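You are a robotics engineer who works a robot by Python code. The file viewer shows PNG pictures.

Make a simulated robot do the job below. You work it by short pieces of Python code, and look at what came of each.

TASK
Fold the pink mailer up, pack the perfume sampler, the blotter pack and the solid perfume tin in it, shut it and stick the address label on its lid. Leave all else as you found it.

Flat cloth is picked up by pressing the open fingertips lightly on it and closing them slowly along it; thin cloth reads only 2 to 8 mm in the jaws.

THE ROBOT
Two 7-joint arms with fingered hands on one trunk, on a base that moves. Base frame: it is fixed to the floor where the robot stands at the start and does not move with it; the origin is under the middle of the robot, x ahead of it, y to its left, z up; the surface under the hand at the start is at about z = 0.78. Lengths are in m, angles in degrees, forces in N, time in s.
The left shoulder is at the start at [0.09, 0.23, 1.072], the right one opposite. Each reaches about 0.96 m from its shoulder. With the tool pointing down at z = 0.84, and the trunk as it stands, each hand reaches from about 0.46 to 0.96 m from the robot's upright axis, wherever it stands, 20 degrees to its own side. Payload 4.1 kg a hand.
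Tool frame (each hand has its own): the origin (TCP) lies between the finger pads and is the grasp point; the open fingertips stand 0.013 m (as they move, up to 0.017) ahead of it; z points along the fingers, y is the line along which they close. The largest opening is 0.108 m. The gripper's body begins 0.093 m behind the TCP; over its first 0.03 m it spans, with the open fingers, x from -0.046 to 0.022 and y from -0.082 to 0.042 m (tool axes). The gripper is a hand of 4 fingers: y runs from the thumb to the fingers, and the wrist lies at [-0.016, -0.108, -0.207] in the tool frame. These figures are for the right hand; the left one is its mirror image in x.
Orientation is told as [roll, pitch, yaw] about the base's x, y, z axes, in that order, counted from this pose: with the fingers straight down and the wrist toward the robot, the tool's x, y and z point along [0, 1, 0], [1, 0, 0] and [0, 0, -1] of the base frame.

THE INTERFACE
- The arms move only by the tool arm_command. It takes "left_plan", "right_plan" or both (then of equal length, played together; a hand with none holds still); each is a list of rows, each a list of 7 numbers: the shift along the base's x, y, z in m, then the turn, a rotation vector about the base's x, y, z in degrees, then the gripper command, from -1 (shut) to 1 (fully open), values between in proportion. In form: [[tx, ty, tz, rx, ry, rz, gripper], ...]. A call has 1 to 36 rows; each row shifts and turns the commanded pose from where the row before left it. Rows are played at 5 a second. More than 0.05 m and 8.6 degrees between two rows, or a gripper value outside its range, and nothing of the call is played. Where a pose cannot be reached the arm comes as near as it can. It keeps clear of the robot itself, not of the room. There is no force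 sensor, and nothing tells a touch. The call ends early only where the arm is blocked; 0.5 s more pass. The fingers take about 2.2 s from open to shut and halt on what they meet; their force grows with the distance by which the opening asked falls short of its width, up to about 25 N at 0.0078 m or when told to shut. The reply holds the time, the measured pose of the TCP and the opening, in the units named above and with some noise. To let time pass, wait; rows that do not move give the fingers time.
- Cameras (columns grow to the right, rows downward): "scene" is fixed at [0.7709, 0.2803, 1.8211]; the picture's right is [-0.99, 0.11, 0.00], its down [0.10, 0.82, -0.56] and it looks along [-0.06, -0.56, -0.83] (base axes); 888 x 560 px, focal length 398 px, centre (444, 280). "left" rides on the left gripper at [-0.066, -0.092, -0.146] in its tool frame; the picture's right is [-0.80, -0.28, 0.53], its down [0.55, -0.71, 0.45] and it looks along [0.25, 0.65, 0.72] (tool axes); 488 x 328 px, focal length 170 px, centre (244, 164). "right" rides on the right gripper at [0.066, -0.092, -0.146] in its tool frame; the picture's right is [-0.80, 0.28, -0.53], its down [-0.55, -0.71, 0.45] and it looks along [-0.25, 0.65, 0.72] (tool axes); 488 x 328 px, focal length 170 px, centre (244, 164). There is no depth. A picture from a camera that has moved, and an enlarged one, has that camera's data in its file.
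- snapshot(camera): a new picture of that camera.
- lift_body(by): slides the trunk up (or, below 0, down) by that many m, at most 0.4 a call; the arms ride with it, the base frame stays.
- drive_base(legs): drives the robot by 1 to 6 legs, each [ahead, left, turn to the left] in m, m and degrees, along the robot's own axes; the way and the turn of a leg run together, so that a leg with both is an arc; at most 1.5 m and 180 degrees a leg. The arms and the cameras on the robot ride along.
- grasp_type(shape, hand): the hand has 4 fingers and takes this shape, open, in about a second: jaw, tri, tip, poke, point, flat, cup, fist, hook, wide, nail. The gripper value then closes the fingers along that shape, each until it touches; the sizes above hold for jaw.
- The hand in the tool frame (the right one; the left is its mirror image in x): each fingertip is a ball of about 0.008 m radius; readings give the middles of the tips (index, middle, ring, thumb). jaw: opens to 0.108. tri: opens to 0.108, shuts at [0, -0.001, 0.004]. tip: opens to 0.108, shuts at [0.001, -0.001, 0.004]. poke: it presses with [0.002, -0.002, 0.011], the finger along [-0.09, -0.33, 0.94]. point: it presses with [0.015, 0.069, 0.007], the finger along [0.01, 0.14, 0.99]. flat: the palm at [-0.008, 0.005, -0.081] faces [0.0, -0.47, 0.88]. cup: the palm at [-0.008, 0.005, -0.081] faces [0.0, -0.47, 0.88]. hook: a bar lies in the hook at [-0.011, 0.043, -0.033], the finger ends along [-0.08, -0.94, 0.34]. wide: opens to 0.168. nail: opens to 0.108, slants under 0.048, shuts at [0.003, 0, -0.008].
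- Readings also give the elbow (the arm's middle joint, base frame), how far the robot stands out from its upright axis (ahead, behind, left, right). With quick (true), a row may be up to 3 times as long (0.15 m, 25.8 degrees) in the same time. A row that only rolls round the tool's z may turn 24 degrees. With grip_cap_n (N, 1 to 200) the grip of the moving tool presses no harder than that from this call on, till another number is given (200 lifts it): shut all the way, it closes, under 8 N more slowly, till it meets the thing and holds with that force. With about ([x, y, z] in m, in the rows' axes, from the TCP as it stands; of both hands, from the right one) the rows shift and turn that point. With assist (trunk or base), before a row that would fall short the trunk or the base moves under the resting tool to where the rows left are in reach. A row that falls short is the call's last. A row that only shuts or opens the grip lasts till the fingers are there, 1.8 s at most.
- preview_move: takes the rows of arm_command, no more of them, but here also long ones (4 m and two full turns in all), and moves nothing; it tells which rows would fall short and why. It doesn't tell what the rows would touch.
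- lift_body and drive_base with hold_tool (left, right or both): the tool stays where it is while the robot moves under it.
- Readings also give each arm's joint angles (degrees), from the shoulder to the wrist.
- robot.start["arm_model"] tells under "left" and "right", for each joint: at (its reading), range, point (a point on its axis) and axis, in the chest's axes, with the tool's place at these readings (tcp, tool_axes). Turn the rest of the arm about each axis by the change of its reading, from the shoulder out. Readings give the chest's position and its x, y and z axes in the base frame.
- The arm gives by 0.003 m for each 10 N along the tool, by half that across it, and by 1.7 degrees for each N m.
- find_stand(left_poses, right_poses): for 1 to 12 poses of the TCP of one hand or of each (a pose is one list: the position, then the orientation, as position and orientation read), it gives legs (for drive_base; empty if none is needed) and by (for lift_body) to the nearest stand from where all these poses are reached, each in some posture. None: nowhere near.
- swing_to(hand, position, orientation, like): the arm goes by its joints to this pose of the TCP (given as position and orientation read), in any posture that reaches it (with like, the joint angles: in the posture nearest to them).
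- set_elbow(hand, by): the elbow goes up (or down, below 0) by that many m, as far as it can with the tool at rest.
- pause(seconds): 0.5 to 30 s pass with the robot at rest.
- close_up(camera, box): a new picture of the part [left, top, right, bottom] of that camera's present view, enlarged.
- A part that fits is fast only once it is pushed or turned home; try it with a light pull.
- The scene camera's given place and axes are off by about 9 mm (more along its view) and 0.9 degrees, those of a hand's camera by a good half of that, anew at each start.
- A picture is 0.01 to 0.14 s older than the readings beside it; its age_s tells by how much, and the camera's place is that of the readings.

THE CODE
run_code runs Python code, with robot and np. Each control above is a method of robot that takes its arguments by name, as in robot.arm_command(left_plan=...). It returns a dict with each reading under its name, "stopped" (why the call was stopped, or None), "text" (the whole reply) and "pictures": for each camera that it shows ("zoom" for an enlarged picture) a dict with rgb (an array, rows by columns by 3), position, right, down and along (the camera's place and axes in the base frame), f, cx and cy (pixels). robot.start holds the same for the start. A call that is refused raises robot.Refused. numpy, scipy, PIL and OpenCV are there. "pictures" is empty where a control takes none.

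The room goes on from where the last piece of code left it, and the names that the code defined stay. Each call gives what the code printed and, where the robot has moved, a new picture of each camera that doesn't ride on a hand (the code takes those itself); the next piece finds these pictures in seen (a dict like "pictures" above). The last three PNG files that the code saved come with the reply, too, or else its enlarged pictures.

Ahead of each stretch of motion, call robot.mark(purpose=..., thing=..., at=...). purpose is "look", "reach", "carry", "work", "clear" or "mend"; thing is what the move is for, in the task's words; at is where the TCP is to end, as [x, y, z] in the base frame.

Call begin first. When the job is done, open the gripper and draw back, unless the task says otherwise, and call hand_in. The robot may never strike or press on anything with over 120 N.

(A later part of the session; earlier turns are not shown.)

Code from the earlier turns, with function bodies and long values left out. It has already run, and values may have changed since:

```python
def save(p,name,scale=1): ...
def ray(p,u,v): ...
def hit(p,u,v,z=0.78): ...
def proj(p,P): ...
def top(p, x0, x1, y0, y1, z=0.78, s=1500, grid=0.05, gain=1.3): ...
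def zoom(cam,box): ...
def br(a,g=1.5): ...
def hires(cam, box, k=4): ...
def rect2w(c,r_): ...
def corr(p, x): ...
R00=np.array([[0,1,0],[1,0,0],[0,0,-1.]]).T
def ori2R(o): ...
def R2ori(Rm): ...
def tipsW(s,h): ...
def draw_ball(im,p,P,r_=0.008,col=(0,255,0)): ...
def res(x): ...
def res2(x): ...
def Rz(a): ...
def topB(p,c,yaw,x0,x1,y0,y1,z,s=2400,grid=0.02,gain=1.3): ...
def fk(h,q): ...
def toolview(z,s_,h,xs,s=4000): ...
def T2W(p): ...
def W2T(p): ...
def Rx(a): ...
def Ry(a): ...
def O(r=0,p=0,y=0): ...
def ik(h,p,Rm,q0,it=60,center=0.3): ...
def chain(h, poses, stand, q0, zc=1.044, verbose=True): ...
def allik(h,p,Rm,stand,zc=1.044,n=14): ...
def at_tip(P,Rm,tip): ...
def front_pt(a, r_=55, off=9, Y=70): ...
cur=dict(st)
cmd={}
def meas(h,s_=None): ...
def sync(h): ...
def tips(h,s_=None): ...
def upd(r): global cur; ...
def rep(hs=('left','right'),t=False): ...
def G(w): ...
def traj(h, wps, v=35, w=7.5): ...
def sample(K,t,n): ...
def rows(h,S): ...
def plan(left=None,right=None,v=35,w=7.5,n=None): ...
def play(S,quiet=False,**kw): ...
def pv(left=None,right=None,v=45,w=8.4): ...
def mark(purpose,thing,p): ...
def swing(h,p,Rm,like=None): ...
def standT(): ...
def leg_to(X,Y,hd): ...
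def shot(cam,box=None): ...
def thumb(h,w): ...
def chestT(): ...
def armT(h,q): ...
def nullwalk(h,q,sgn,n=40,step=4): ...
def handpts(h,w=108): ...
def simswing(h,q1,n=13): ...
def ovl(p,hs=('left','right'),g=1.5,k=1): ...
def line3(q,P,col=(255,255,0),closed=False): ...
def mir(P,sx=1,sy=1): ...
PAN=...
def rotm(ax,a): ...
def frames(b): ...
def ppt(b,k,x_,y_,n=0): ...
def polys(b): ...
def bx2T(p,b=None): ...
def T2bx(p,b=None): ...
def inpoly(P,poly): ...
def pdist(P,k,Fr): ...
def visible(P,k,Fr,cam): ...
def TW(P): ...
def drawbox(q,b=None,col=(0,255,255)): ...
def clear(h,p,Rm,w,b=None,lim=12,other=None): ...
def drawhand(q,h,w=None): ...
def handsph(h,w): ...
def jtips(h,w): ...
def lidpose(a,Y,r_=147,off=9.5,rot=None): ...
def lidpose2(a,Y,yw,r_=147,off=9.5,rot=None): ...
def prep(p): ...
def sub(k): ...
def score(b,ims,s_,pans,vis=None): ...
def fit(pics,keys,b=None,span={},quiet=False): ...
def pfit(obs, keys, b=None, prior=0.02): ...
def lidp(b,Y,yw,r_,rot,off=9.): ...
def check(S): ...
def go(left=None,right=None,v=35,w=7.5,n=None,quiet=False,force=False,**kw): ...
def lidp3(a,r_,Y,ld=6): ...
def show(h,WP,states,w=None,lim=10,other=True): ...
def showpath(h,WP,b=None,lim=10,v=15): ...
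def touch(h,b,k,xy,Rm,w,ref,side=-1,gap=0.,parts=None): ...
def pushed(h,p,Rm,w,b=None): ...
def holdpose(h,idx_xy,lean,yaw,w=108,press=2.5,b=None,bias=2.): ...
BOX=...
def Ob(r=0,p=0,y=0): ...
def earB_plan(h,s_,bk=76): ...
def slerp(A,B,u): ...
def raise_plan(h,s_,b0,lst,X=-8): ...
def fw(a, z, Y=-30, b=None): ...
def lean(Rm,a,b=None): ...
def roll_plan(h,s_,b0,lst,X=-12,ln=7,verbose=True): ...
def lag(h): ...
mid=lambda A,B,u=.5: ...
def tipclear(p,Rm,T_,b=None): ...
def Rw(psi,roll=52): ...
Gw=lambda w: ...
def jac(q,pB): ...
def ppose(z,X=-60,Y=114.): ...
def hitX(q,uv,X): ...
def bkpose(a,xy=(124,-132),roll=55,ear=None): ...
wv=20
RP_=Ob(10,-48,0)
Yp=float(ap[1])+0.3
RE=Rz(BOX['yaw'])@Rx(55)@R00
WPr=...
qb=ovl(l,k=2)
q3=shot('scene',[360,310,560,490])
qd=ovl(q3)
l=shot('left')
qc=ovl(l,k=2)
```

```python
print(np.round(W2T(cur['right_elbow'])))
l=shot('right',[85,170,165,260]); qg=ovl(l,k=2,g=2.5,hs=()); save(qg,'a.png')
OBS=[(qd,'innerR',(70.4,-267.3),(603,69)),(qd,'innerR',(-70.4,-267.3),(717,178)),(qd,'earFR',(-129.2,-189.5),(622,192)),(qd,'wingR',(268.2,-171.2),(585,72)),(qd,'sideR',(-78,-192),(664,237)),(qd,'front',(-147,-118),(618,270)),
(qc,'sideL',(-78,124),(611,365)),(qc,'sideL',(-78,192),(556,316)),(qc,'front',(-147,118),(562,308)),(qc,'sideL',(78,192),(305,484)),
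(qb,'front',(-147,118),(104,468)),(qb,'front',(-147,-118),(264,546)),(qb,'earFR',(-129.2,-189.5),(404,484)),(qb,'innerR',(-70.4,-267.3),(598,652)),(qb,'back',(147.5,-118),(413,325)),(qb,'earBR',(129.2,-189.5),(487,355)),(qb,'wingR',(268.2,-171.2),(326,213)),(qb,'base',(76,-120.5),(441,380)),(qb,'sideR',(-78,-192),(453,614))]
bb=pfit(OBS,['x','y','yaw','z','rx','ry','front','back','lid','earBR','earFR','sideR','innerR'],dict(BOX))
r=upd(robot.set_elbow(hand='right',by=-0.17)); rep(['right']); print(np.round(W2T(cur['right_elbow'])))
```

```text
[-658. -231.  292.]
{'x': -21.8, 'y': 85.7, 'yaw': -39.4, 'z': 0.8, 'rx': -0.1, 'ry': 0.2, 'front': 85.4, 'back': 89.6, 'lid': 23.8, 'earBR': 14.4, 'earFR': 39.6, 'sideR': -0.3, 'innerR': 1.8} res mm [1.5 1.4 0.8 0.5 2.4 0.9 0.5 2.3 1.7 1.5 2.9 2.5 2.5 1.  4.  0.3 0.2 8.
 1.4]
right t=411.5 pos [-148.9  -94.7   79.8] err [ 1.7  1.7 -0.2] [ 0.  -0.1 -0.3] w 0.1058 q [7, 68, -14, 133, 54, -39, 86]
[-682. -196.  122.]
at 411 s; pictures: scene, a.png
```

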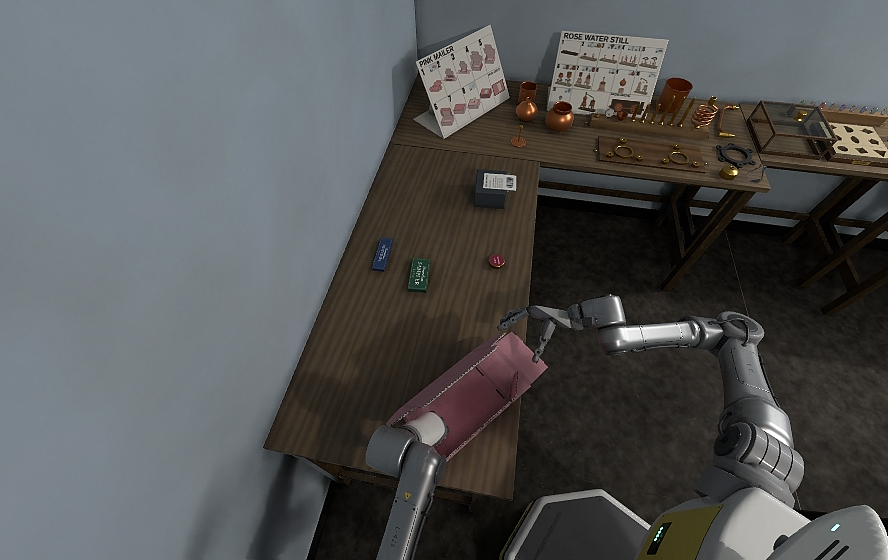

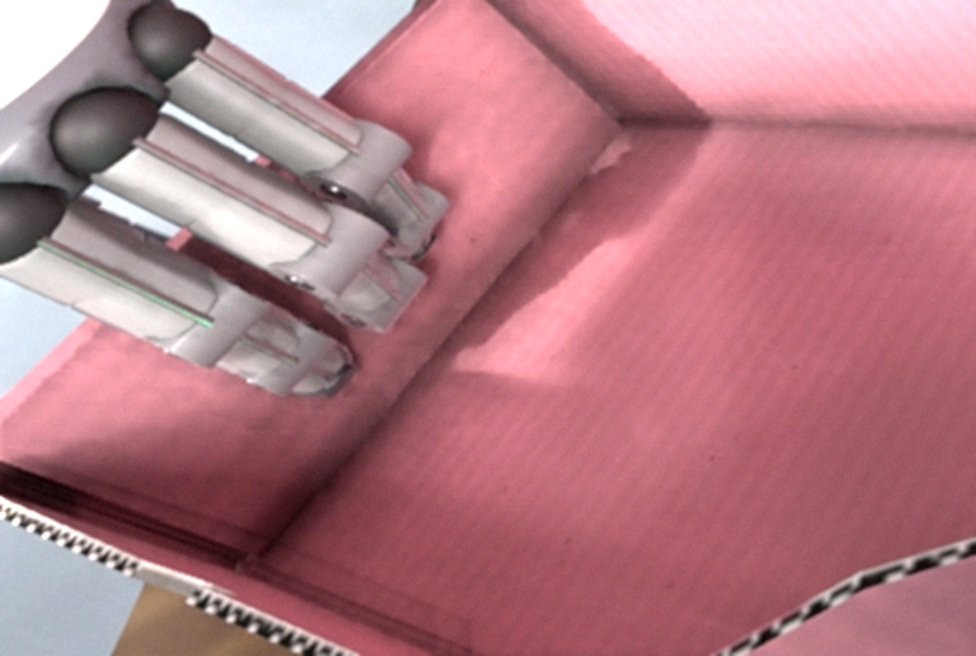

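```python
BOX.update({k:bb[k] for k in('x','y','yaw','front','back','lid','earBR','earFR')})
ey_=Rz(BOX['yaw'])@[0,1,0]; ex_=Rz(BOX['yaw'])@[1,0,0]
pl,Rl=cmd['left']; print(np.round(T2bx(pl)))
RFL=Ob(-12,2,0); Rl3=lean(Ob(0,0,-90),14)
WPl=[(bx2T([-34,118,62]),Rl3,G(34)),(bx2T([-52,116,94]),slerp(Rl3,RFL,0.15),G(34)),(bx2T([-74,70,104]),slerp(Rl3,RFL,0.7),G(34)),(bx2T([-81,34,92]),RFL,G(32)),(fw(BOX['front'],50,26)+1.5*ex_,RFL,G(24))]
showpath('left',WPl,lim=8)
pv(left=WPl)
q_=chain('left',[(str(i),w_[0],w_[1]) for i,w_ in enumerate(WPl)],standT(),cur['left_joint angles'])
RE=Rz(BOX['yaw'])@Rx(58)@R00
def ears_for(p,Rm,w):
    b=dict(BOX); A,nm=handsph('right',w); P=np.array(p)+A[:,:3]@Rm.T; out={}
    for k in('earFR','earBR'):
        for a in np.arange(160,-1,-1.):
            if (pdist(P,k,frames(dict(b,**{k:a})))-A[:,3]).min()<0.4: break
        out[k]=a
    return out
EP=[((14,-212,48),108),((12,-180,43),108),((4,-160,42),84),((0,-135,42),60),((0,-110,42),52),((0,-94,42),50),((0,-88,42),50)]
for p_,w_ in EP:
    e=ears_for(bx2T(p_),RE,w_); print(p_,w_,e,clear('right',bx2T(p_),RE,w_,dict(BOX,**e),lim=8,other=(WPl[-1][0],RFL,0)))
```

```text
[-23. 117.  32.]
0 [ 31. 194.  45.] thumb/sideL 8, ring/innerL 5
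14 rows: every row is in reach
left fingertips at the last pose, as now bent (base frame): [[0.684, 0.058, 0.829], [0.701, 0.066, 0.826], [0.716, 0.076, 0.826], [0.679, 0.082, 0.83]]
0          [ 64  54 -53 115  94 -63 -37] err 0.000 0.0 margin 28 elbow [ 23 641 217] wrist [ 69 304 267]
1          [ 66  58 -54 122  90 -59 -16] err 0.000 0.0 margin 21 elbow [ 21 662 241] wrist [ 43 323 296]
2          [ 72  57 -65 134  58 -65  60] err 0.000 0.0 margin 10 elbow [ 27 641 259] wrist [-52 309 303]
3          [ 77  50 -73 136  51 -78  97] err 0.000 0.0 margin 8 elbow [ 34 586 269] wrist [-104  273  295]
4          [ 71  46 -73 134  44 -80  96] err 0.000 0.0 margin 10 elbow [ 30 577 219] wrist [-107  265  251]
(14, -212, 48) 108 {'earFR': np.float64(0.0), 'earBR': np.float64(0.0)} index/earBR 6
(12, -180, 43) 108 {'earFR': np.float64(32.0), 'earBR': np.float64(15.0)} thumb/earFR -0, index/earBR -0
(4, -160, 42) 84 {'earFR': np.float64(47.0), 'earBR': np.float64(46.0)} thumb/earFR -0, index/earBR -0
(0, -135, 42) 60 {'earFR': np.float64(79.0), 'earBR': np.float64(90.0)} thumb/earFR -0, index/earBR 0
(0, -110, 42) 52 {'earFR': np.float64(112.0), 'earBR': np.float64(122.0)} thumb/earFR 0, index/earBR 0
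(0, -94, 42) 50 {'earFR': np.float64(128.0), 'earBR': np.float64(135.0)} thumb/earFR 0, index/earBR -1
(0, -88, 42) 50 {'earFR': np.float64(133.0), 'earBR': np.float64(140.0)} thumb/earFR 0, index/earBR 0
at 411 s; pictures: scene
```

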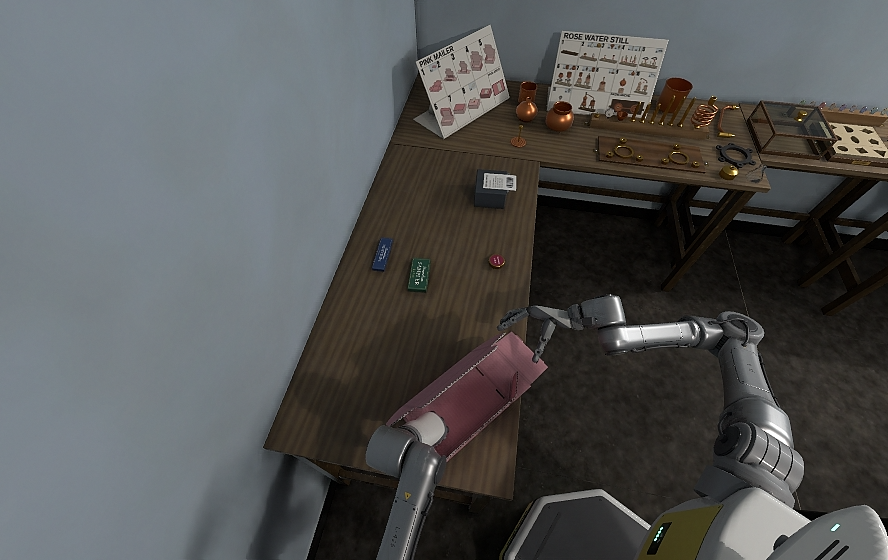

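```python
mark('reach','front wall of the pink mailer',WPl[-1][0])
go(left=[(pl,Rl,G(26))],n=1,quiet=True,grip_cap_n=200)
go(left=WPl,right=[(bx2T([14,-212,50]),RE,1.,4)],v=28)
q3=shot('scene',[360,310,560,490]); qd=ovl(q3); save(drawbox(ovl(q3)),'a.png')
l=shot('left'); qc=ovl(l,k=2); save(qc,'b.png')
l=shot('right'); qb=ovl(l,k=2); save(qb,'c.png')
print(np.round(T2bx(tips('left')),1),np.round(T2bx(tips('right')),1))
```

```text
left t=421.1 pos [-65.4 155.9  49.4] err [0.7 0.3 1.3] [-0.1  0.1  0.1] w 0.0243 q [53, 34, -53, 134, 39, -97, 81]
right t=421.1 pos [-145.   -85.    47.9] err [ 0.5  2.1 -2.1] [-0.   0.3  0.1] w 0.1058 q [5, 63, -16, 132, 48, -37, 85]
[[-62.2  18.   47.8]
 [-59.4  35.7  43.8]
 [-58.3  53.4  42.5]
 [-92.2  26.4  47.6]] [[  72.8 -202.1   53.1]
 [  74.5 -211.2   35.6]
 [  75.3 -224.6   23.9]
 [ -48.5 -211.6   41.1]]
at 421 s; pictures: scene, a.png, b.png, c.png
```

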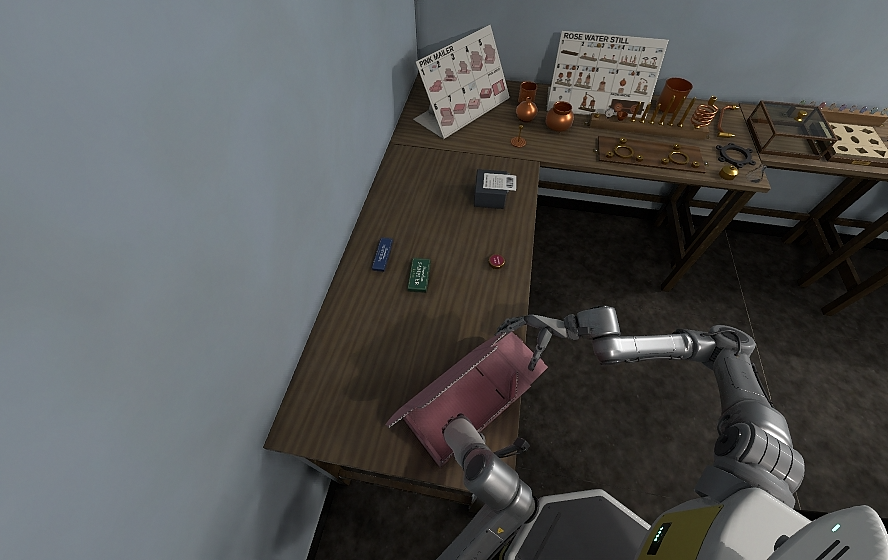

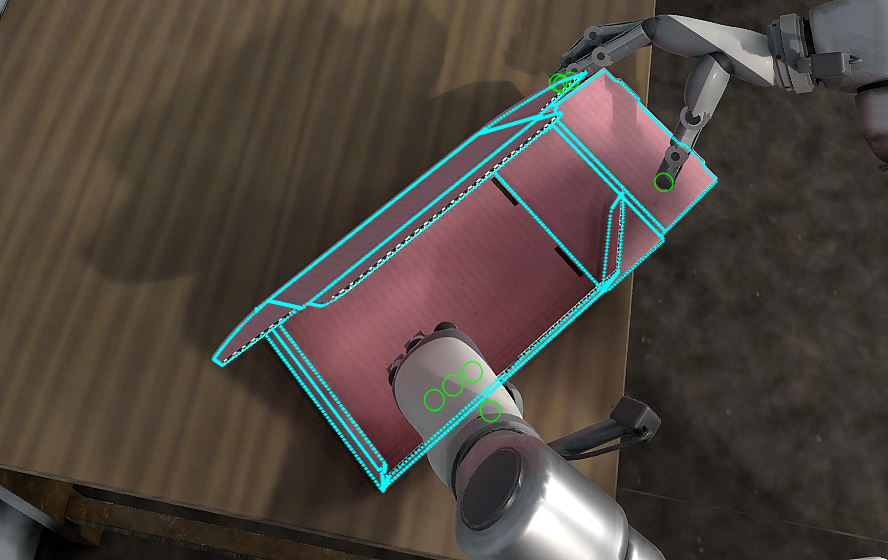

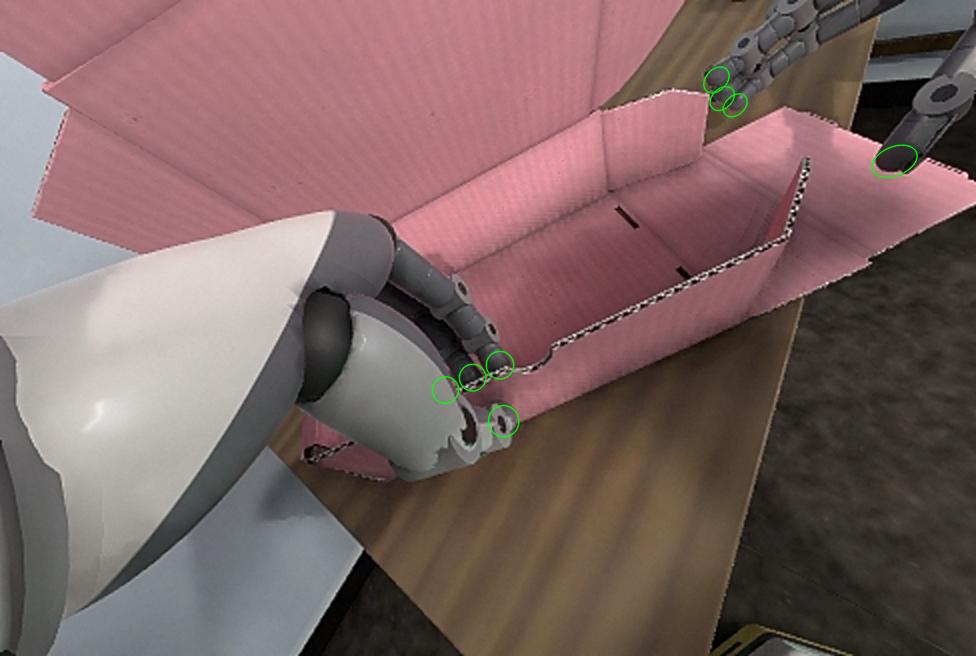

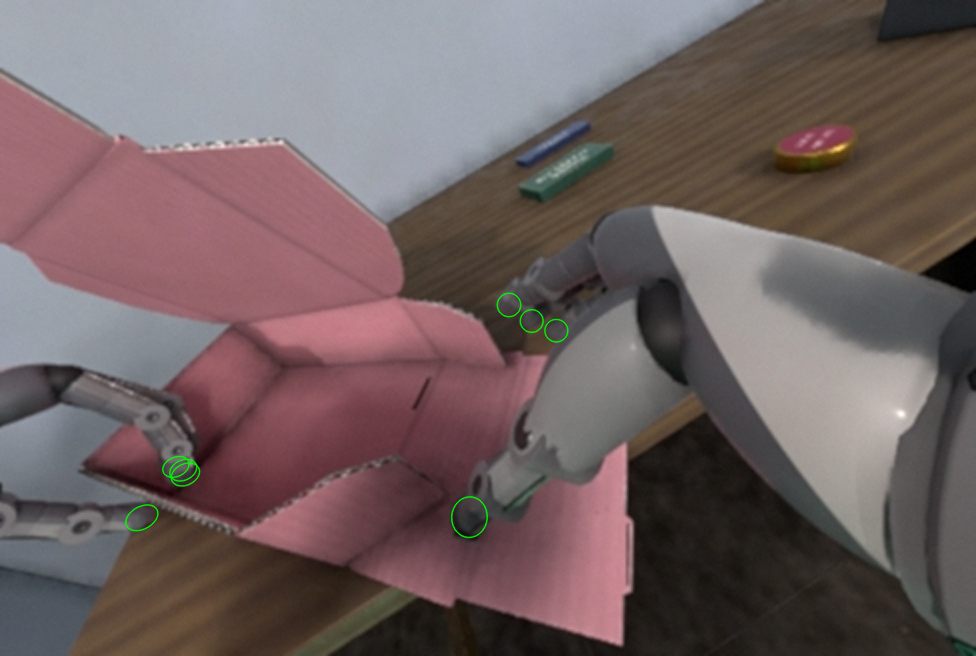

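```python
pl=cmd['left'][0]
PHL=fw(89,50,26)+2*ex_-[0,0,3.5]
mark('work','front wall of the pink mailer',PHL)
go(left=[(pl,RFL,-1)],n=1,grip_cap_n=22,quiet=True)
go(left=[(PHL,RFL,-1,2)])
BOX['front']=88.5
def Re(psi): return Rz(BOX['yaw']+psi)@Rx(58)@R00
EPW=[(bx2T([12,-182,44]),Re(0),1.),(bx2T([4,-160,43]),Re(-1),G(84)),(bx2T([-1,-135,43]),Re(-3),G(62)),(bx2T([-2,-110,43]),Re(-5),G(54)),(bx2T([-2,-91,43]),Re(-5),G(52))]
for w_ in EPW: print(ears_for(w_[0],w_[1],54*(w_[2]+1)))
mark('work','right ears of the pink mailer',EPW[-1][0])
go(right=EPW,v=10,grip_cap_n=10)
print(np.round(T2bx(tips('left')),1),np.round(T2bx(tips('right')),1))
q3=shot('scene',[440,310,560,420]); qd=ovl(q3); save(qd,'a.png')
l=shot('left',[220,0,488,180]); qc=ovl(l,k=2); save(drawbox(ovl(l,k=2),dict(BOX,earFR=135,earBR=135)),'b.png')
```

```text
left t=424.1 pos [-62.3 154.5  49.5] err [1.  1.2 4.7] [-0.2 -0.1 -0. ] w 0.0 q [53, 34, -53, 134, 39, -97, 80]
{'earFR': np.float64(30.0), 'earBR': np.float64(14.0)}
{'earFR': np.float64(47.0), 'earBR': np.float64(45.0)}
{'earFR': np.float64(81.0), 'earBR': np.float64(87.0)}
{'earFR': np.float64(118.0), 'earBR': np.float64(118.0)}
{'earFR': np.float64(136.0), 'earBR': np.float64(135.0)}
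right t=427.2 pos [-80.5  18.8  42.2] err [ 0.6  2.2 -0.8] [0.2 0.2 0.1] w 0.0989 q [14, 40, -27, 135, 21, -58, 96]
[[-68.7  17.7  46. ]
 [-72.4  36.7  43.6]
 [-76.6  54.3  44.2]
 [-85.   25.1  47.1]] [[  50.7  -84.    45.3]
 [  54.5  -95.9   30.8]
 [  50.6 -108.6   18.4]
 [ -51.5  -83.9   35. ]]
at 427 s; pictures: scene, a.png, b.png
```

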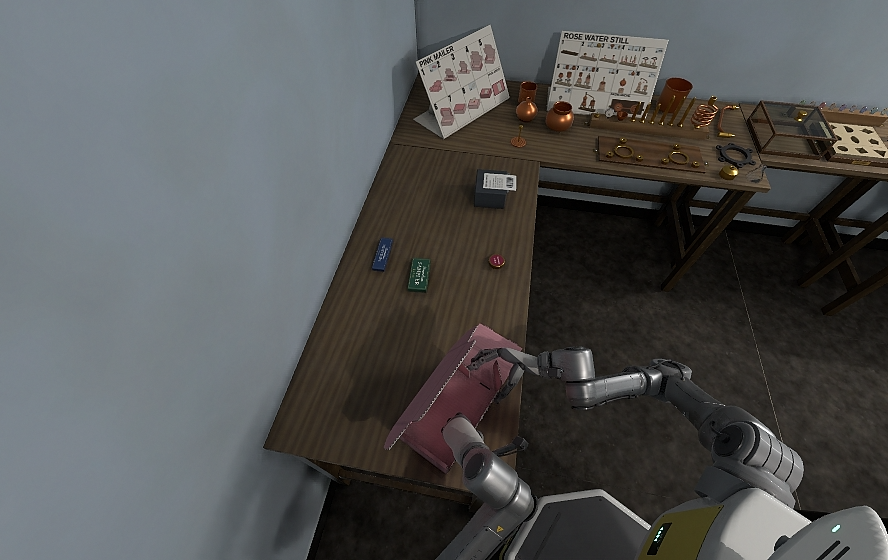

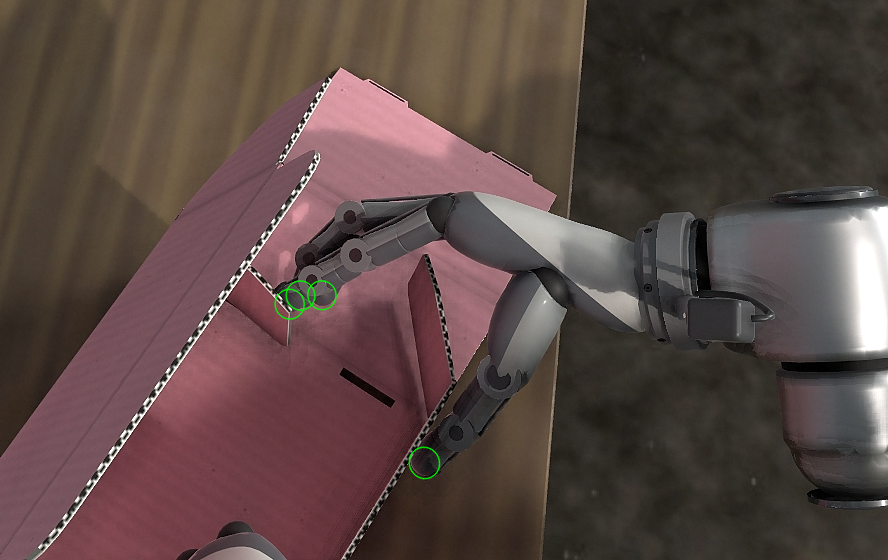

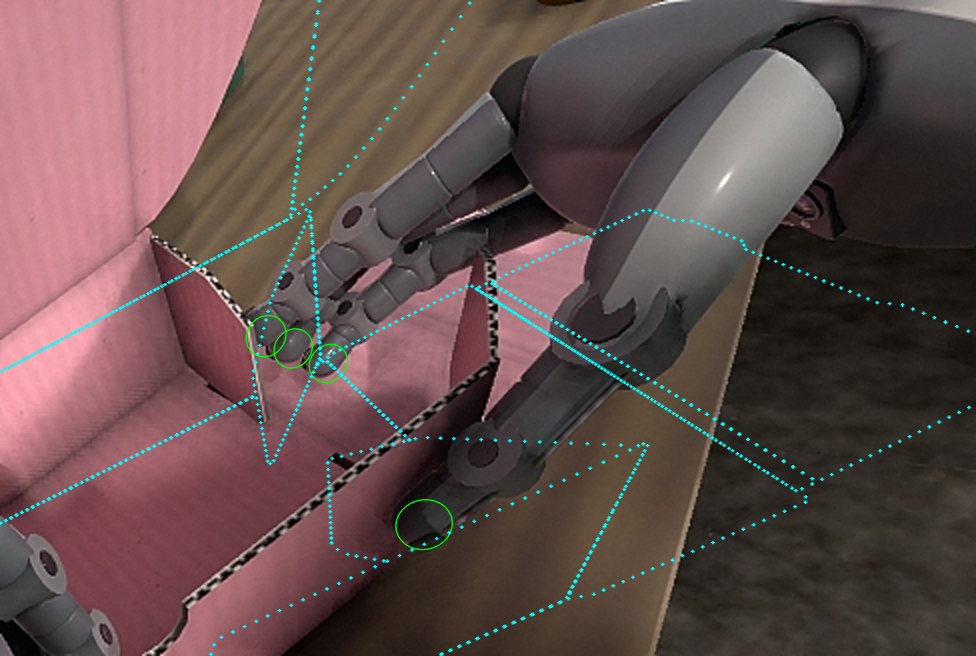

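```python
pr,Rr=cmd['right']
eyn=Rz(-28)@[0,1,0]
mark('mend','right ears of the pink mailer',bx2T([0,-215,52]))
go(right=[(pr-25*eyn-4*ex_,Rr,1.,8),(pr-70*eyn-2*ex_+[0,0,3],Rr,1.),(bx2T([0,-225,55]),Re(0),1.)],v=20,grip_cap_n=200)
print(np.round(T2bx(tips('left')),1))
go(left=[(PHL+[0,0,4.5],Rz(-2)@RFL,-1)],right=[(bx2T([0,-225,55]),Re(0),G(54))],n=5)
print(np.round(T2bx(tips('left')),1))
q3=shot('scene',[360,310,560,490]); qd=ovl(q3); save(qd,'a.png')
l=shot('left'); qc=ovl(l,k=2); save(qc,'b.png')
l=shot('right'); qb=ovl(l,k=2); save(qb,'c.png')
```

```text
right t=429.7 pos [-163.1  -86.7   54.4] err [ 1.4  1.5 -0.6] [-0. -0. -0.] w 0.1057 q [1, 64, -12, 134, 50, -36, 85]
[[-68.2  17.9  45. ]
 [-72.3  36.3  43.5]
 [-78.   54.5  44.4]
 [-84.8  24.8  47. ]]
left t=431.2 pos [-63.9 154.6  51.4] err [-0.6  1.3  2.1] [ 0.  -0.3  0.2] w 0.0 q [53, 34, -52, 134, 40, -96, 79]
right t=431.2 pos [-163.4  -86.8   54.6] err [ 1.1  1.4 -0.4] [-0.1  0.1 -0. ] w 0.0574 q [1, 64, -12, 134, 50, -36, 85]
[[-70.6  17.4  48.2]
 [-71.7  35.3  44.3]
 [-76.6  53.2  46.6]
 [-85.7  24.6  49.3]]
at 431 s; pictures: scene, a.png, b.png, c.png
```

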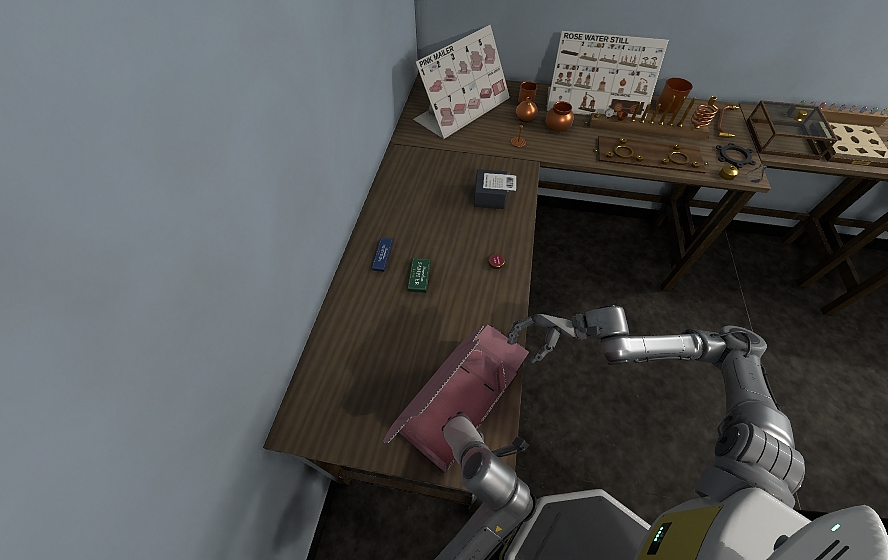

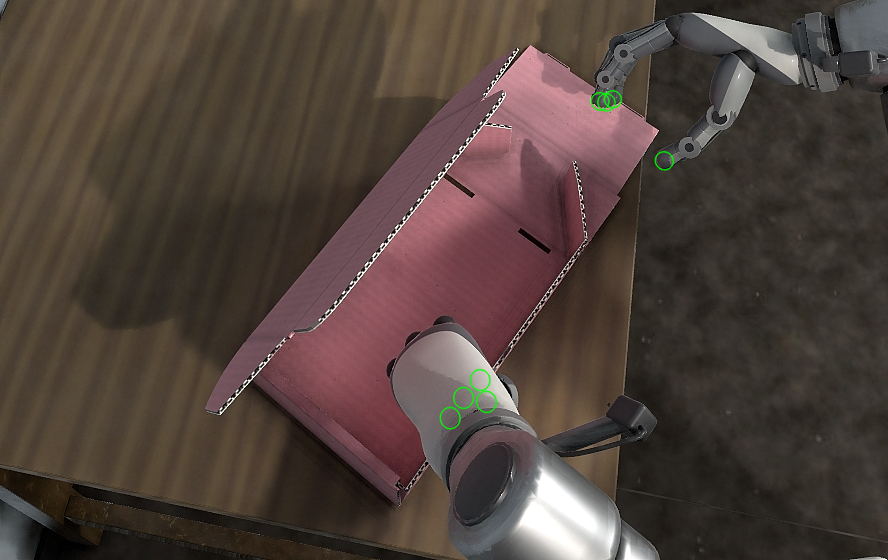

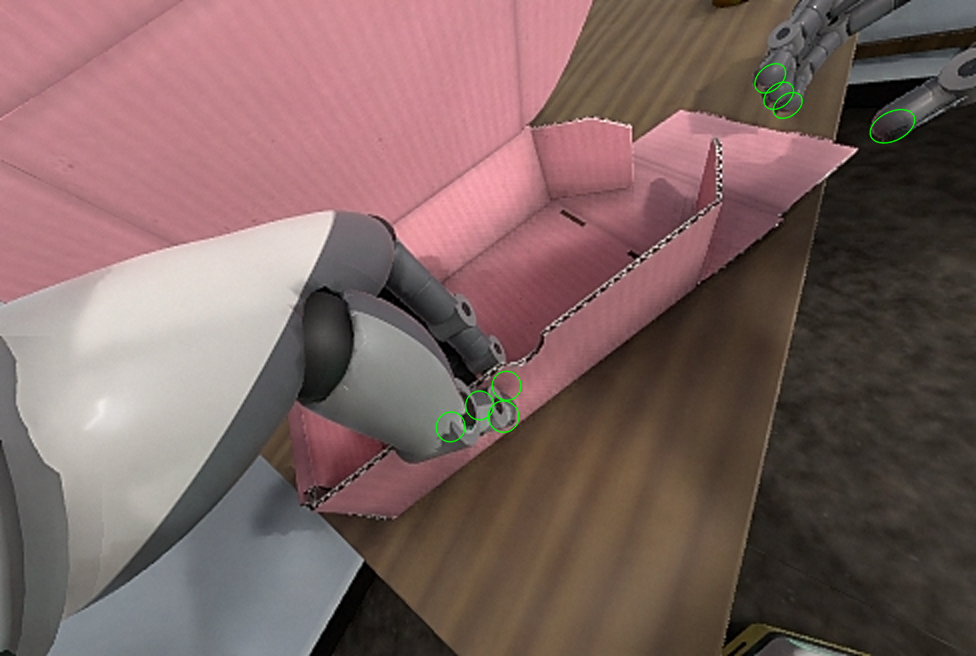

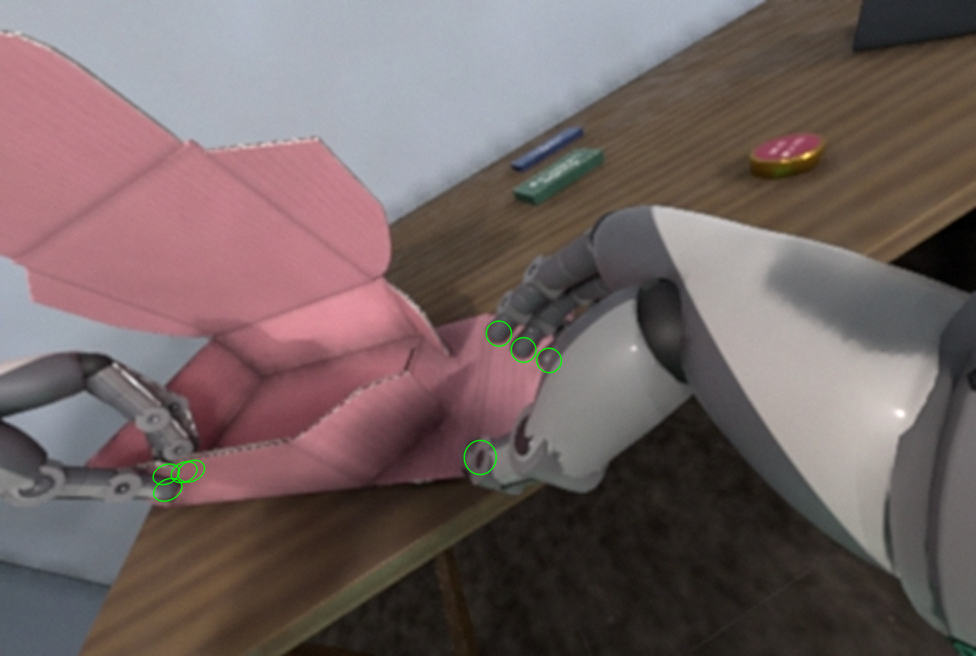

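```python
OBS=[(qd,'innerR',(70.4,-267.3),(529,45)),(qd,'innerR',(-70.4,-267.3),(659,130)),(qd,'earFR',(-129.2,-189.5),(575,163)),(qd,'wingR',(268.2,-171.2),(518,49)),(qd,'sideR',(-78,-192),(620,197)),(qd,'front',(-147,-118),(586,238)),(qd,'earBR',(129.2,-189.5),(511,127)),(qd,'sideL',(-78,124),(399,504)),(qd,'front',(-147,118),(401,487)),(qd,'wingL',(268.2,171.2),(219,414)),(qd,'wingL',(213,171.2),(206,410)),
(qc,'front',(-147,-118),(720,199)),(qc,'earFR',(-129.2,-189.5),(717,141)),(qc,'innerR',(-70.4,-267.3),(858,150)),(qc,'innerR',(70.4,-267.3),(681,110)),(qc,'back',(147.5,-118),(531,128)),(qc,'base',(76,-120.5),(552,199)),(qc,'earBR',(129.2,-189.5),(632,126)),(qc,'front',(-147,118),(310,507)),
(qb,'front',(-147,-118),(293,438)),(qb,'back',(147.5,-118),(385,279)),(qb,'base',(76,120.5),(259,377))]
bb=pfit(OBS,['x','y','yaw','z','rx','ry','front','back','lid','earBR','earFR'],dict(BOX,yaw=-27,earBR=55))
BOX.update({k:bb[k] for k in('x','y','yaw','front','back','lid','earBR','earFR')})
print(np.round(T2bx(tips('left')),1), np.round(ppt(BOX,'innerR',-70,-267)),np.round(ppt(BOX,'base',-76,-120)))
```

```text
{'x': -5.9, 'y': 94.6, 'yaw': -27.1, 'z': 4.2, 'rx': 0.1, 'ry': 0.5, 'front': 86.9, 'back': 88.9, 'lid': 23.0, 'earBR': 46.8, 'earFR': 38.3} res mm [1.5 1.6 2.2 1.  2.1 0.9 0.7 2.5 3.1 0.2 1.1 0.9 2.1 1.7 2.  2.8 2.1 0.9
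 0.7 2.4 3.8 4.2]
[[-75.4  16.8  48.2]
 [-72.8  34.6  44.3]
 [-73.7  53.1  46.6]
 [-88.7  27.   49.3]] [-190. -111.   -2.] [-128.   22.   -2.]
at 431 s; pictures: none, as the robot has not moved
```

```python
dT=np.array([-45.,0,0])
BOX['x']+=dT[0]
ey_=Rz(BOX['yaw'])@[0,1,0]; ex_=Rz(BOX['yaw'])@[1,0,0]
pl,Rl=cmd['left']
PHL=pl+dT-[0,0,7]+2.5*ex_; RHL=Rl
for Y in(-205,-180,-150,-120,-105,-98,-92): print(Y,ears_for(bx2T([-3,Y,43]),Re(-4),62))
mark('carry','pink mailer',PHL)
go(left=[(pl+dT-[0,0,2],Rl,-1,12),(pl+dT-[0,0,6.5],Rl,-1,4),(PHL,Rl,-1,2.5)],right=[(bx2T([-4,-215,50]),Re(0),G(62))],grip_cap_n=22)
print(np.round(T2bx(tips('left')),1),np.round(T2bx(tips('right')),1))
q3=shot('scene',[380,310,580,490]); qd=ovl(q3); save(drawbox(ovl(q3)),'a.png')
l=shot('left'); qc=ovl(l,k=2); save(drawbox(ovl(l,k=2)),'b.png')
```

```text
-205 {'earFR': np.float64(0.0), 'earBR': np.float64(0.0)}
-180 {'earFR': np.float64(39.0), 'earBR': np.float64(43.0)}
-150 {'earFR': np.float64(62.0), 'earBR': np.float64(67.0)}
-120 {'earFR': np.float64(106.0), 'earBR': np.float64(107.0)}
-105 {'earFR': np.float64(127.0), 'earBR': np.float64(125.0)}
-98 {'earFR': np.float64(134.0), 'earBR': np.float64(132.0)}
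-92 {'earFR': np.float64(139.0), 'earBR': np.float64(137.0)}
left t=432.9 pos [-105.6  152.6   47.6] err [0.4 0.5 5.3] [-0.2  0.3 -0.1] w 0.0 q [54, 32, -56, 138, 38, -100, 84]
right t=432.9 pos [-152.9  -93.    48.4] err [-0.3  2.  -1.6] [-0.   0.1 -0.2] w 0.061 q [12, 76, -22, 126, 81, -25, 60]
[[-71.7  16.5  44.4]
 [-69.   34.7  40.9]
 [-70.7  53.1  44.3]
 [-85.   27.8  44.6]] [[  33.  -205.2   54.5]
 [  33.  -215.9   38.2]
 [  34.  -228.4   24.9]
 [ -44.4 -213.1   43.3]]
at 433 s; pictures: scene, a.png, b.png
```

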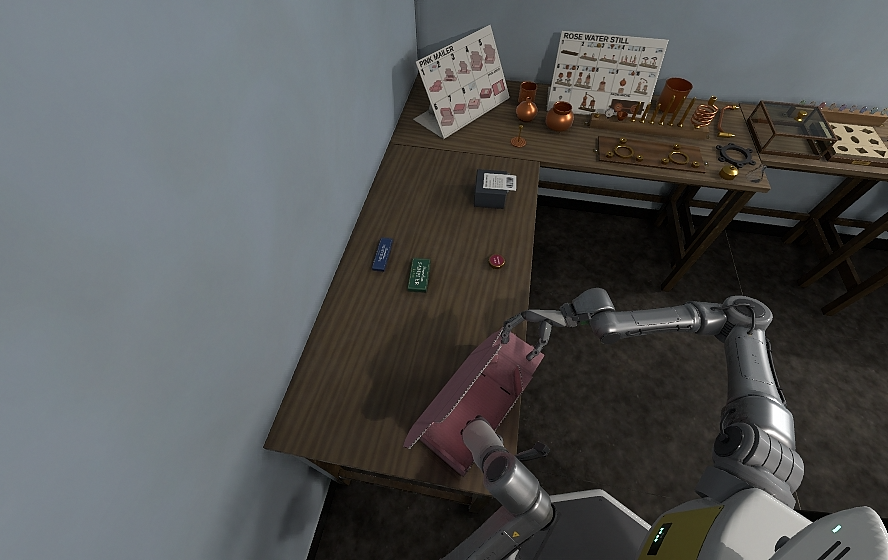

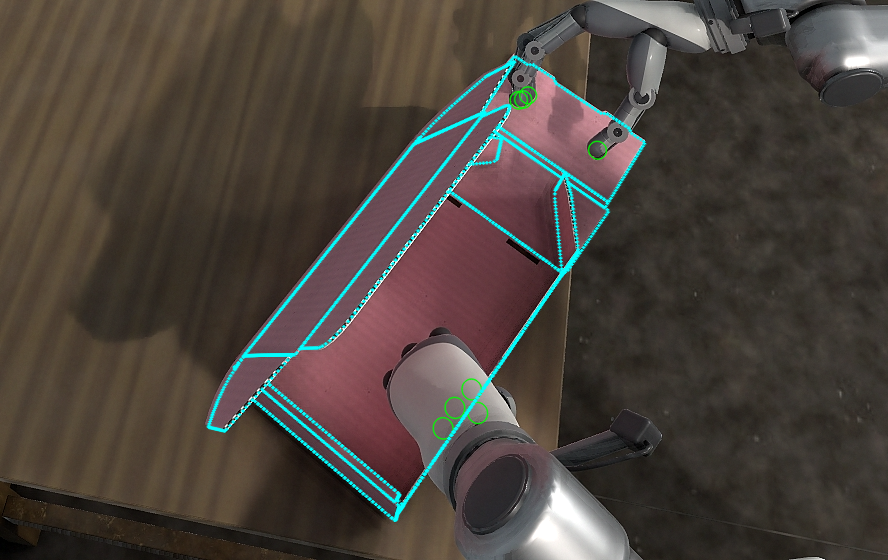

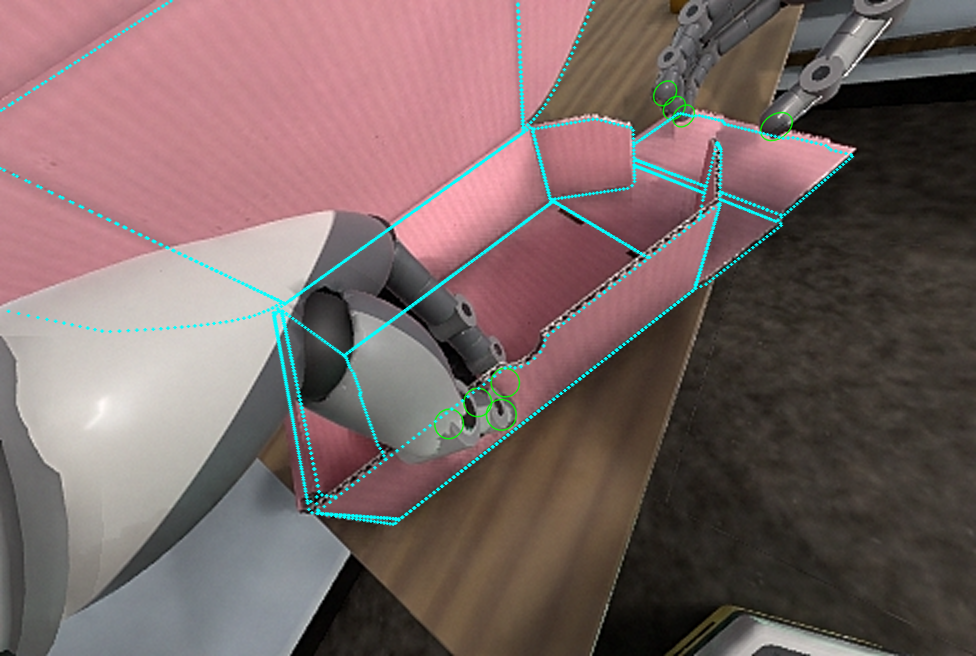

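```python
import inspect
print(PAN)
q=ovl(shot('scene',[380,310,580,490])); drawbox(q); save(q,'a.png')
q2=ovl(shot('right'),k=2); drawbox(q2); save(q2,'b.png')
q3=ovl(shot('scene'),k=1.5); save(q3,'c.png')
```

```text
{'base': (None, None, None, [(-76, 120.5), (76, 120.5), (76, -120.5), (-76, -120.5)]), 'front': ('base', (-76, 0), (0, 1, 0), [(-76, 118), (-147, 118), (-147, 11), (-139.3, 7.8), (-136, 0), (-139.3, -7.8), (-147, -11), (-147, -118), (-76, -118)]), 'back': ('base', (76, 0), (0, -1, 0), [(76, 118), (147.5, 118), (147.5, -118), (76, -118)]), 'lid': ('back', (147.5, 0), (0, -1, 0), [(147.5, 110), (297, 110), (297, -110), (147.5, -110)]), 'tuck': ('lid', (297, 0), (0, -1, 0), [(297, 105), (340, 105), (348, 103.3), (355, 98.5), (360, 91), (361.6, 83), (361.6, -83), (360, -91), (355, -98.5), (348, -103.3), (340, -105), (297, -105)]), 'wingL': ('lid', (0, 110), (1, 0, 0), [(150.5, 110), (152, 119), (157, 130), (166, 140), (179, 150.5), (195, 161), (213, 171.2), (268.2, 171.2), (290, 110)]), 'earFL': ('front', (0, 118), (1, 0, 0), [(-79.5, 118), (-79.5, 185.5), (-83.5, 189.5), (-129.2, 189.5), (-142, 164.5), (-145.3, 118)]), 'earBL': ('back', (0, 118), (1, 0, 0), [(79.5, 118), (79.5, 185.5), (83.5, 189.5), (129.2, 189.5), (142, 164.5), (145.3, 118)]), 'sideL': ('base', (0, 120.5), (1, 0, 0), [(-76, 120.5), (-78, 124), (-78, 192), (78, 192), (78, 124), (76, 120.5)]), 'stripL': ('sideL', (0, 192), (1, 0, 0), [(-73.8, 192), (-73.6, 198.3), (73.6, 198.3), (73.8, 192)]), 'innerL': ('stripL', (0, 198.3), (1, 0, 0), [(-73.6, 198.3), (-70.4, 267.3), (-55, 267.3), (-53, 270.3), (-27.5, 270.3), (-25.5, 267.3), (25.5, 267.3), (27.5, 270.3), (53, 270.3), (55, 267.3), (70.4, 267.3), (73.6, 198.3)]), 'wingR': ('lid', (0, -110), (-1, 0, 0), [(150.5, -110), (152, -119), (157, -130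), (166, -140), (179, -150.5), (195, -161), (213, -171.2), (268.2, -171.2), (290, -110)]), 'earFR': ('front', (0, -118), (-1, 0, 0), [(-79.5, -118), (-79.5, -185.5), (-83.5, -189.5), (-129.2, -189.5), (-142, -164.5), (-145.3, -118)]), 'earBR': ('back', (0, -118), (-1, 0, 0), [(79.5, -118), (79.5, -185.5), (83.5, -189.5), (129.2, -189.5), (142, -164.5), (145.3, -118)]), 'sideR': ('base', (0, -120.5), (-1, 0, 0), [(-76, -120.5), (-78, -124), (-78, -192), (78, -192), (78, -124), (76, -120.5)]), 'stripR': ('sideR', (0, -192), (-1, 0, 0), [(-73.8, -192), (-73.6, -198.3), (73.6, -198.3), (73.8, -192)]), 'innerR': ('stripR', (0, -198.3), (-1, 0, 0), [(-73.6, -198.3), (-70.4, -267.3), (-55, -267.3), (-53, -270.3), (-27.5, -270.3), (-25.5, -267.3), (25.5, -267.3), (27.5, -270.3), (53, -270.3), (55, -267.3), (70.4, -267.3), (73.6, -198.3)])}
at 433 s; pictures: a.png, b.png, c.png
```

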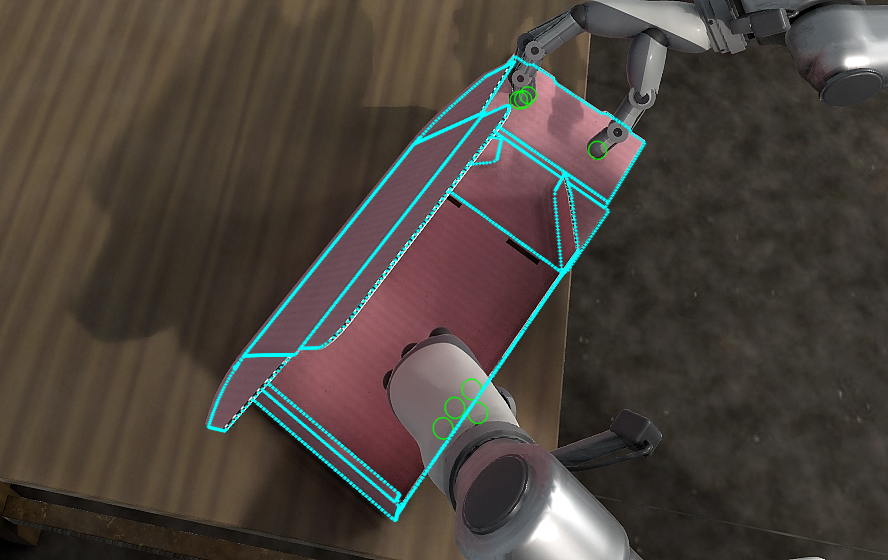

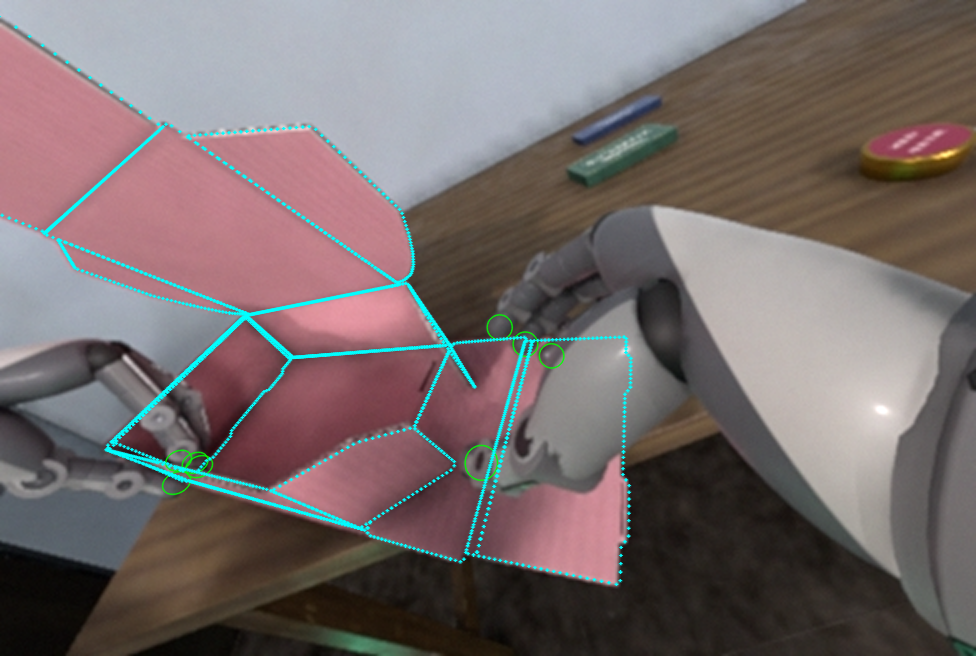

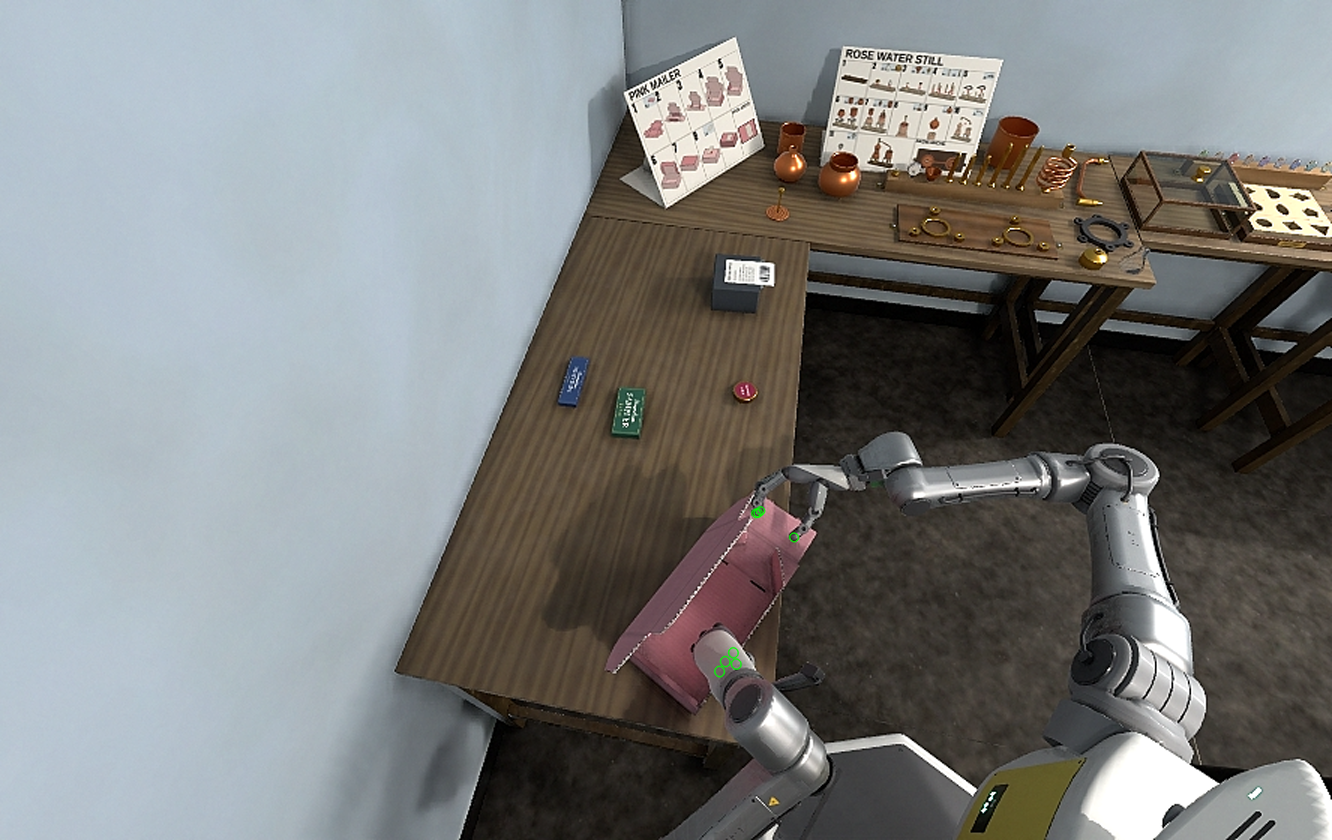

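```python
rep(t=True)
for Y in (-180,-165,-150,-135,-120,-105,-100,-95,-90):
    p=bx2T([-3,Y,43]); print(Y,ears_for(p,Re(-4),62), clear('right',p,Re(-4),62,dict(BOX,earFR=150,earBR=150),lim=8,other=(*cmd['left'],0)), np.round([T2bx(p+Re(-4)@t) for t in jtips('right',62)]).tolist())
```

```text
left t=432.9 pos [-105.6  152.6   47.6] err [0.4 0.5 5.3] [-0.2  0.3 -0.1] w 0.0 q [54, 32, -56, 138, 38, -100, 84]
   tips [[-107.2, 142.0, 44.4], [-96.5, 157.0, 40.9], [-89.6, 174.1, 44.3], [-113.9, 158.1, 44.6]] tool [[-8.2, 6.0, 4.8], [10.5, 4.2, 4.4], [26.8, -2.1, -2.4], [-0.6, -9.7, 3.6]]
right t=432.9 pos [-152.9  -93.    48.4] err [-0.3  2.  -1.6] [-0.   0.1 -0.2] w 0.061 q [12, 76, -22, 126, 81, -25, 60]
   tips [[-115.2, -103.0, 54.5], [-120.0, -112.6, 38.2], [-124.8, -124.2, 24.9], [-187.6, -74.8, 43.3]] tool [[9.7, 38.1, 3.8], [-9.8, 38.2, 3.4], [-27.7, 39.3, -0.1], [-4.3, -39.2, 2.9]]
-180 {'earFR': np.float64(39.0), 'earBR': np.float64(43.0)}  [[36.0, -175.0, 49.0], [36.0, -185.0, 33.0], [35.0, -197.0, 19.0], [-41.0, -177.0, 39.0]]
-165 {'earFR': np.float64(48.0), 'earBR': np.float64(53.0)}  [[36.0, -160.0, 49.0], [36.0, -170.0, 33.0], [35.0, -182.0, 19.0], [-41.0, -162.0, 39.0]]
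-150 {'earFR': np.float64(62.0), 'earBR': np.float64(67.0)}  [[36.0, -145.0, 49.0], [36.0, -155.0, 33.0], [35.0, -167.0, 19.0], [-41.0, -147.0, 39.0]]
-135 {'earFR': np.float64(82.0), 'earBR': np.float64(86.0)}  [[36.0, -130.0, 49.0], [36.0, -140.0, 33.0], [35.0, -152.0, 19.0], [-41.0, -132.0, 39.0]]
-120 {'earFR': np.float64(106.0), 'earBR': np.float64(107.0)}  [[36.0, -115.0, 49.0], [36.0, -125.0, 33.0], [35.0, -137.0, 19.0], [-41.0, -117.0, 39.0]]
-105 {'earFR': np.float64(127.0), 'earBR': np.float64(125.0)}  [[36.0, -100.0, 49.0], [36.0, -110.0, 33.0], [35.0, -122.0, 19.0], [-41.0, -102.0, 39.0]]
-100 {'earFR': np.float64(132.0), 'earBR': np.float64(130.0)}  [[36.0, -95.0, 49.0], [36.0, -105.0, 33.0], [35.0, -117.0, 19.0], [-41.0, -97.0, 39.0]]
-95 {'earFR': np.float64(137.0), 'earBR': np.float64(135.0)}  [[36.0, -90.0, 49.0], [36.0, -100.0, 33.0], [35.0, -112.0, 19.0], [-41.0, -92.0, 39.0]]
-90 {'earFR': np.float64(141.0), 'earBR': np.float64(139.0)} thumb/earFR 7 [[36.0, -85.0, 49.0], [36.0, -95.0, 33.0], [35.0, -107.0, 19.0], [-41.0, -87.0, 39.0]]
at 433 s; pictures: none, as the robot has not moved
```

```python
mark('work','right ears of the pink mailer',bx2T([-3,-97,43]))
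WP=[(bx2T([-3,-180,44]),Re(-4),G(62)),(bx2T([-3,-150,43]),Re(-4),G(62),14),(bx2T([-3,-120,43]),Re(-4),G(62),10),(bx2T([-3,-102,43]),Re(-4),G(62),6)]
go(right=WP,v=20)
rep(t=True)
q=ovl(shot('scene',[380,310,580,490])); b=dict(BOX,**ears_for(*meas('right'),62)); drawbox(q,b); save(q,'a.png')
q2=ovl(shot('right'),k=2); drawbox(q2,b); save(q2,'b.png')
q3=ovl(shot('left'),k=2); drawbox(q3,b); save(q3,'c.png')
```

```text
right t=435.4 pos [-99.8   8.   43.7] err [0.3 2.8 0.7] [-0.2 -0.2 -0.2] w 0.0637 q [15, 53, -27, 133, 42, -44, 86]
left t=435.4 pos [-104.7  153.9   47. ] err [1.4 1.7 4.7] [0.1 0.  0.2] w 0.0 q [54, 32, -56, 138, 38, -100, 84]
   tips [[-107.2, 141.2, 43.6], [-95.5, 158.3, 40.4], [-88.7, 175.5, 43.9], [-112.9, 159.4, 44.0]] tool [[-10.3, 6.6, 5.4], [10.5, 4.2, 4.4], [26.8, -2.1, -2.4], [-0.6, -9.7, 3.6]]
right t=435.4 pos [-99.8   8.   43.7] err [0.3 2.8 0.7] [-0.2 -0.2 -0.2] w 0.0637 q [15, 53, -27, 133, 42, -44, 86]
   tips [[-63.0, -4.7, 50.1], [-68.4, -14.0, 33.8], [-73.9, -25.2, 20.5], [-132.2, 29.9, 38.1]] tool [[9.7, 38.1, 3.8], [-9.8, 38.2, 3.4], [-27.7, 39.3, -0.1], [-3.6, -39.1, 4.5]]
at 435 s; pictures: scene, a.png, b.png, c.png
```

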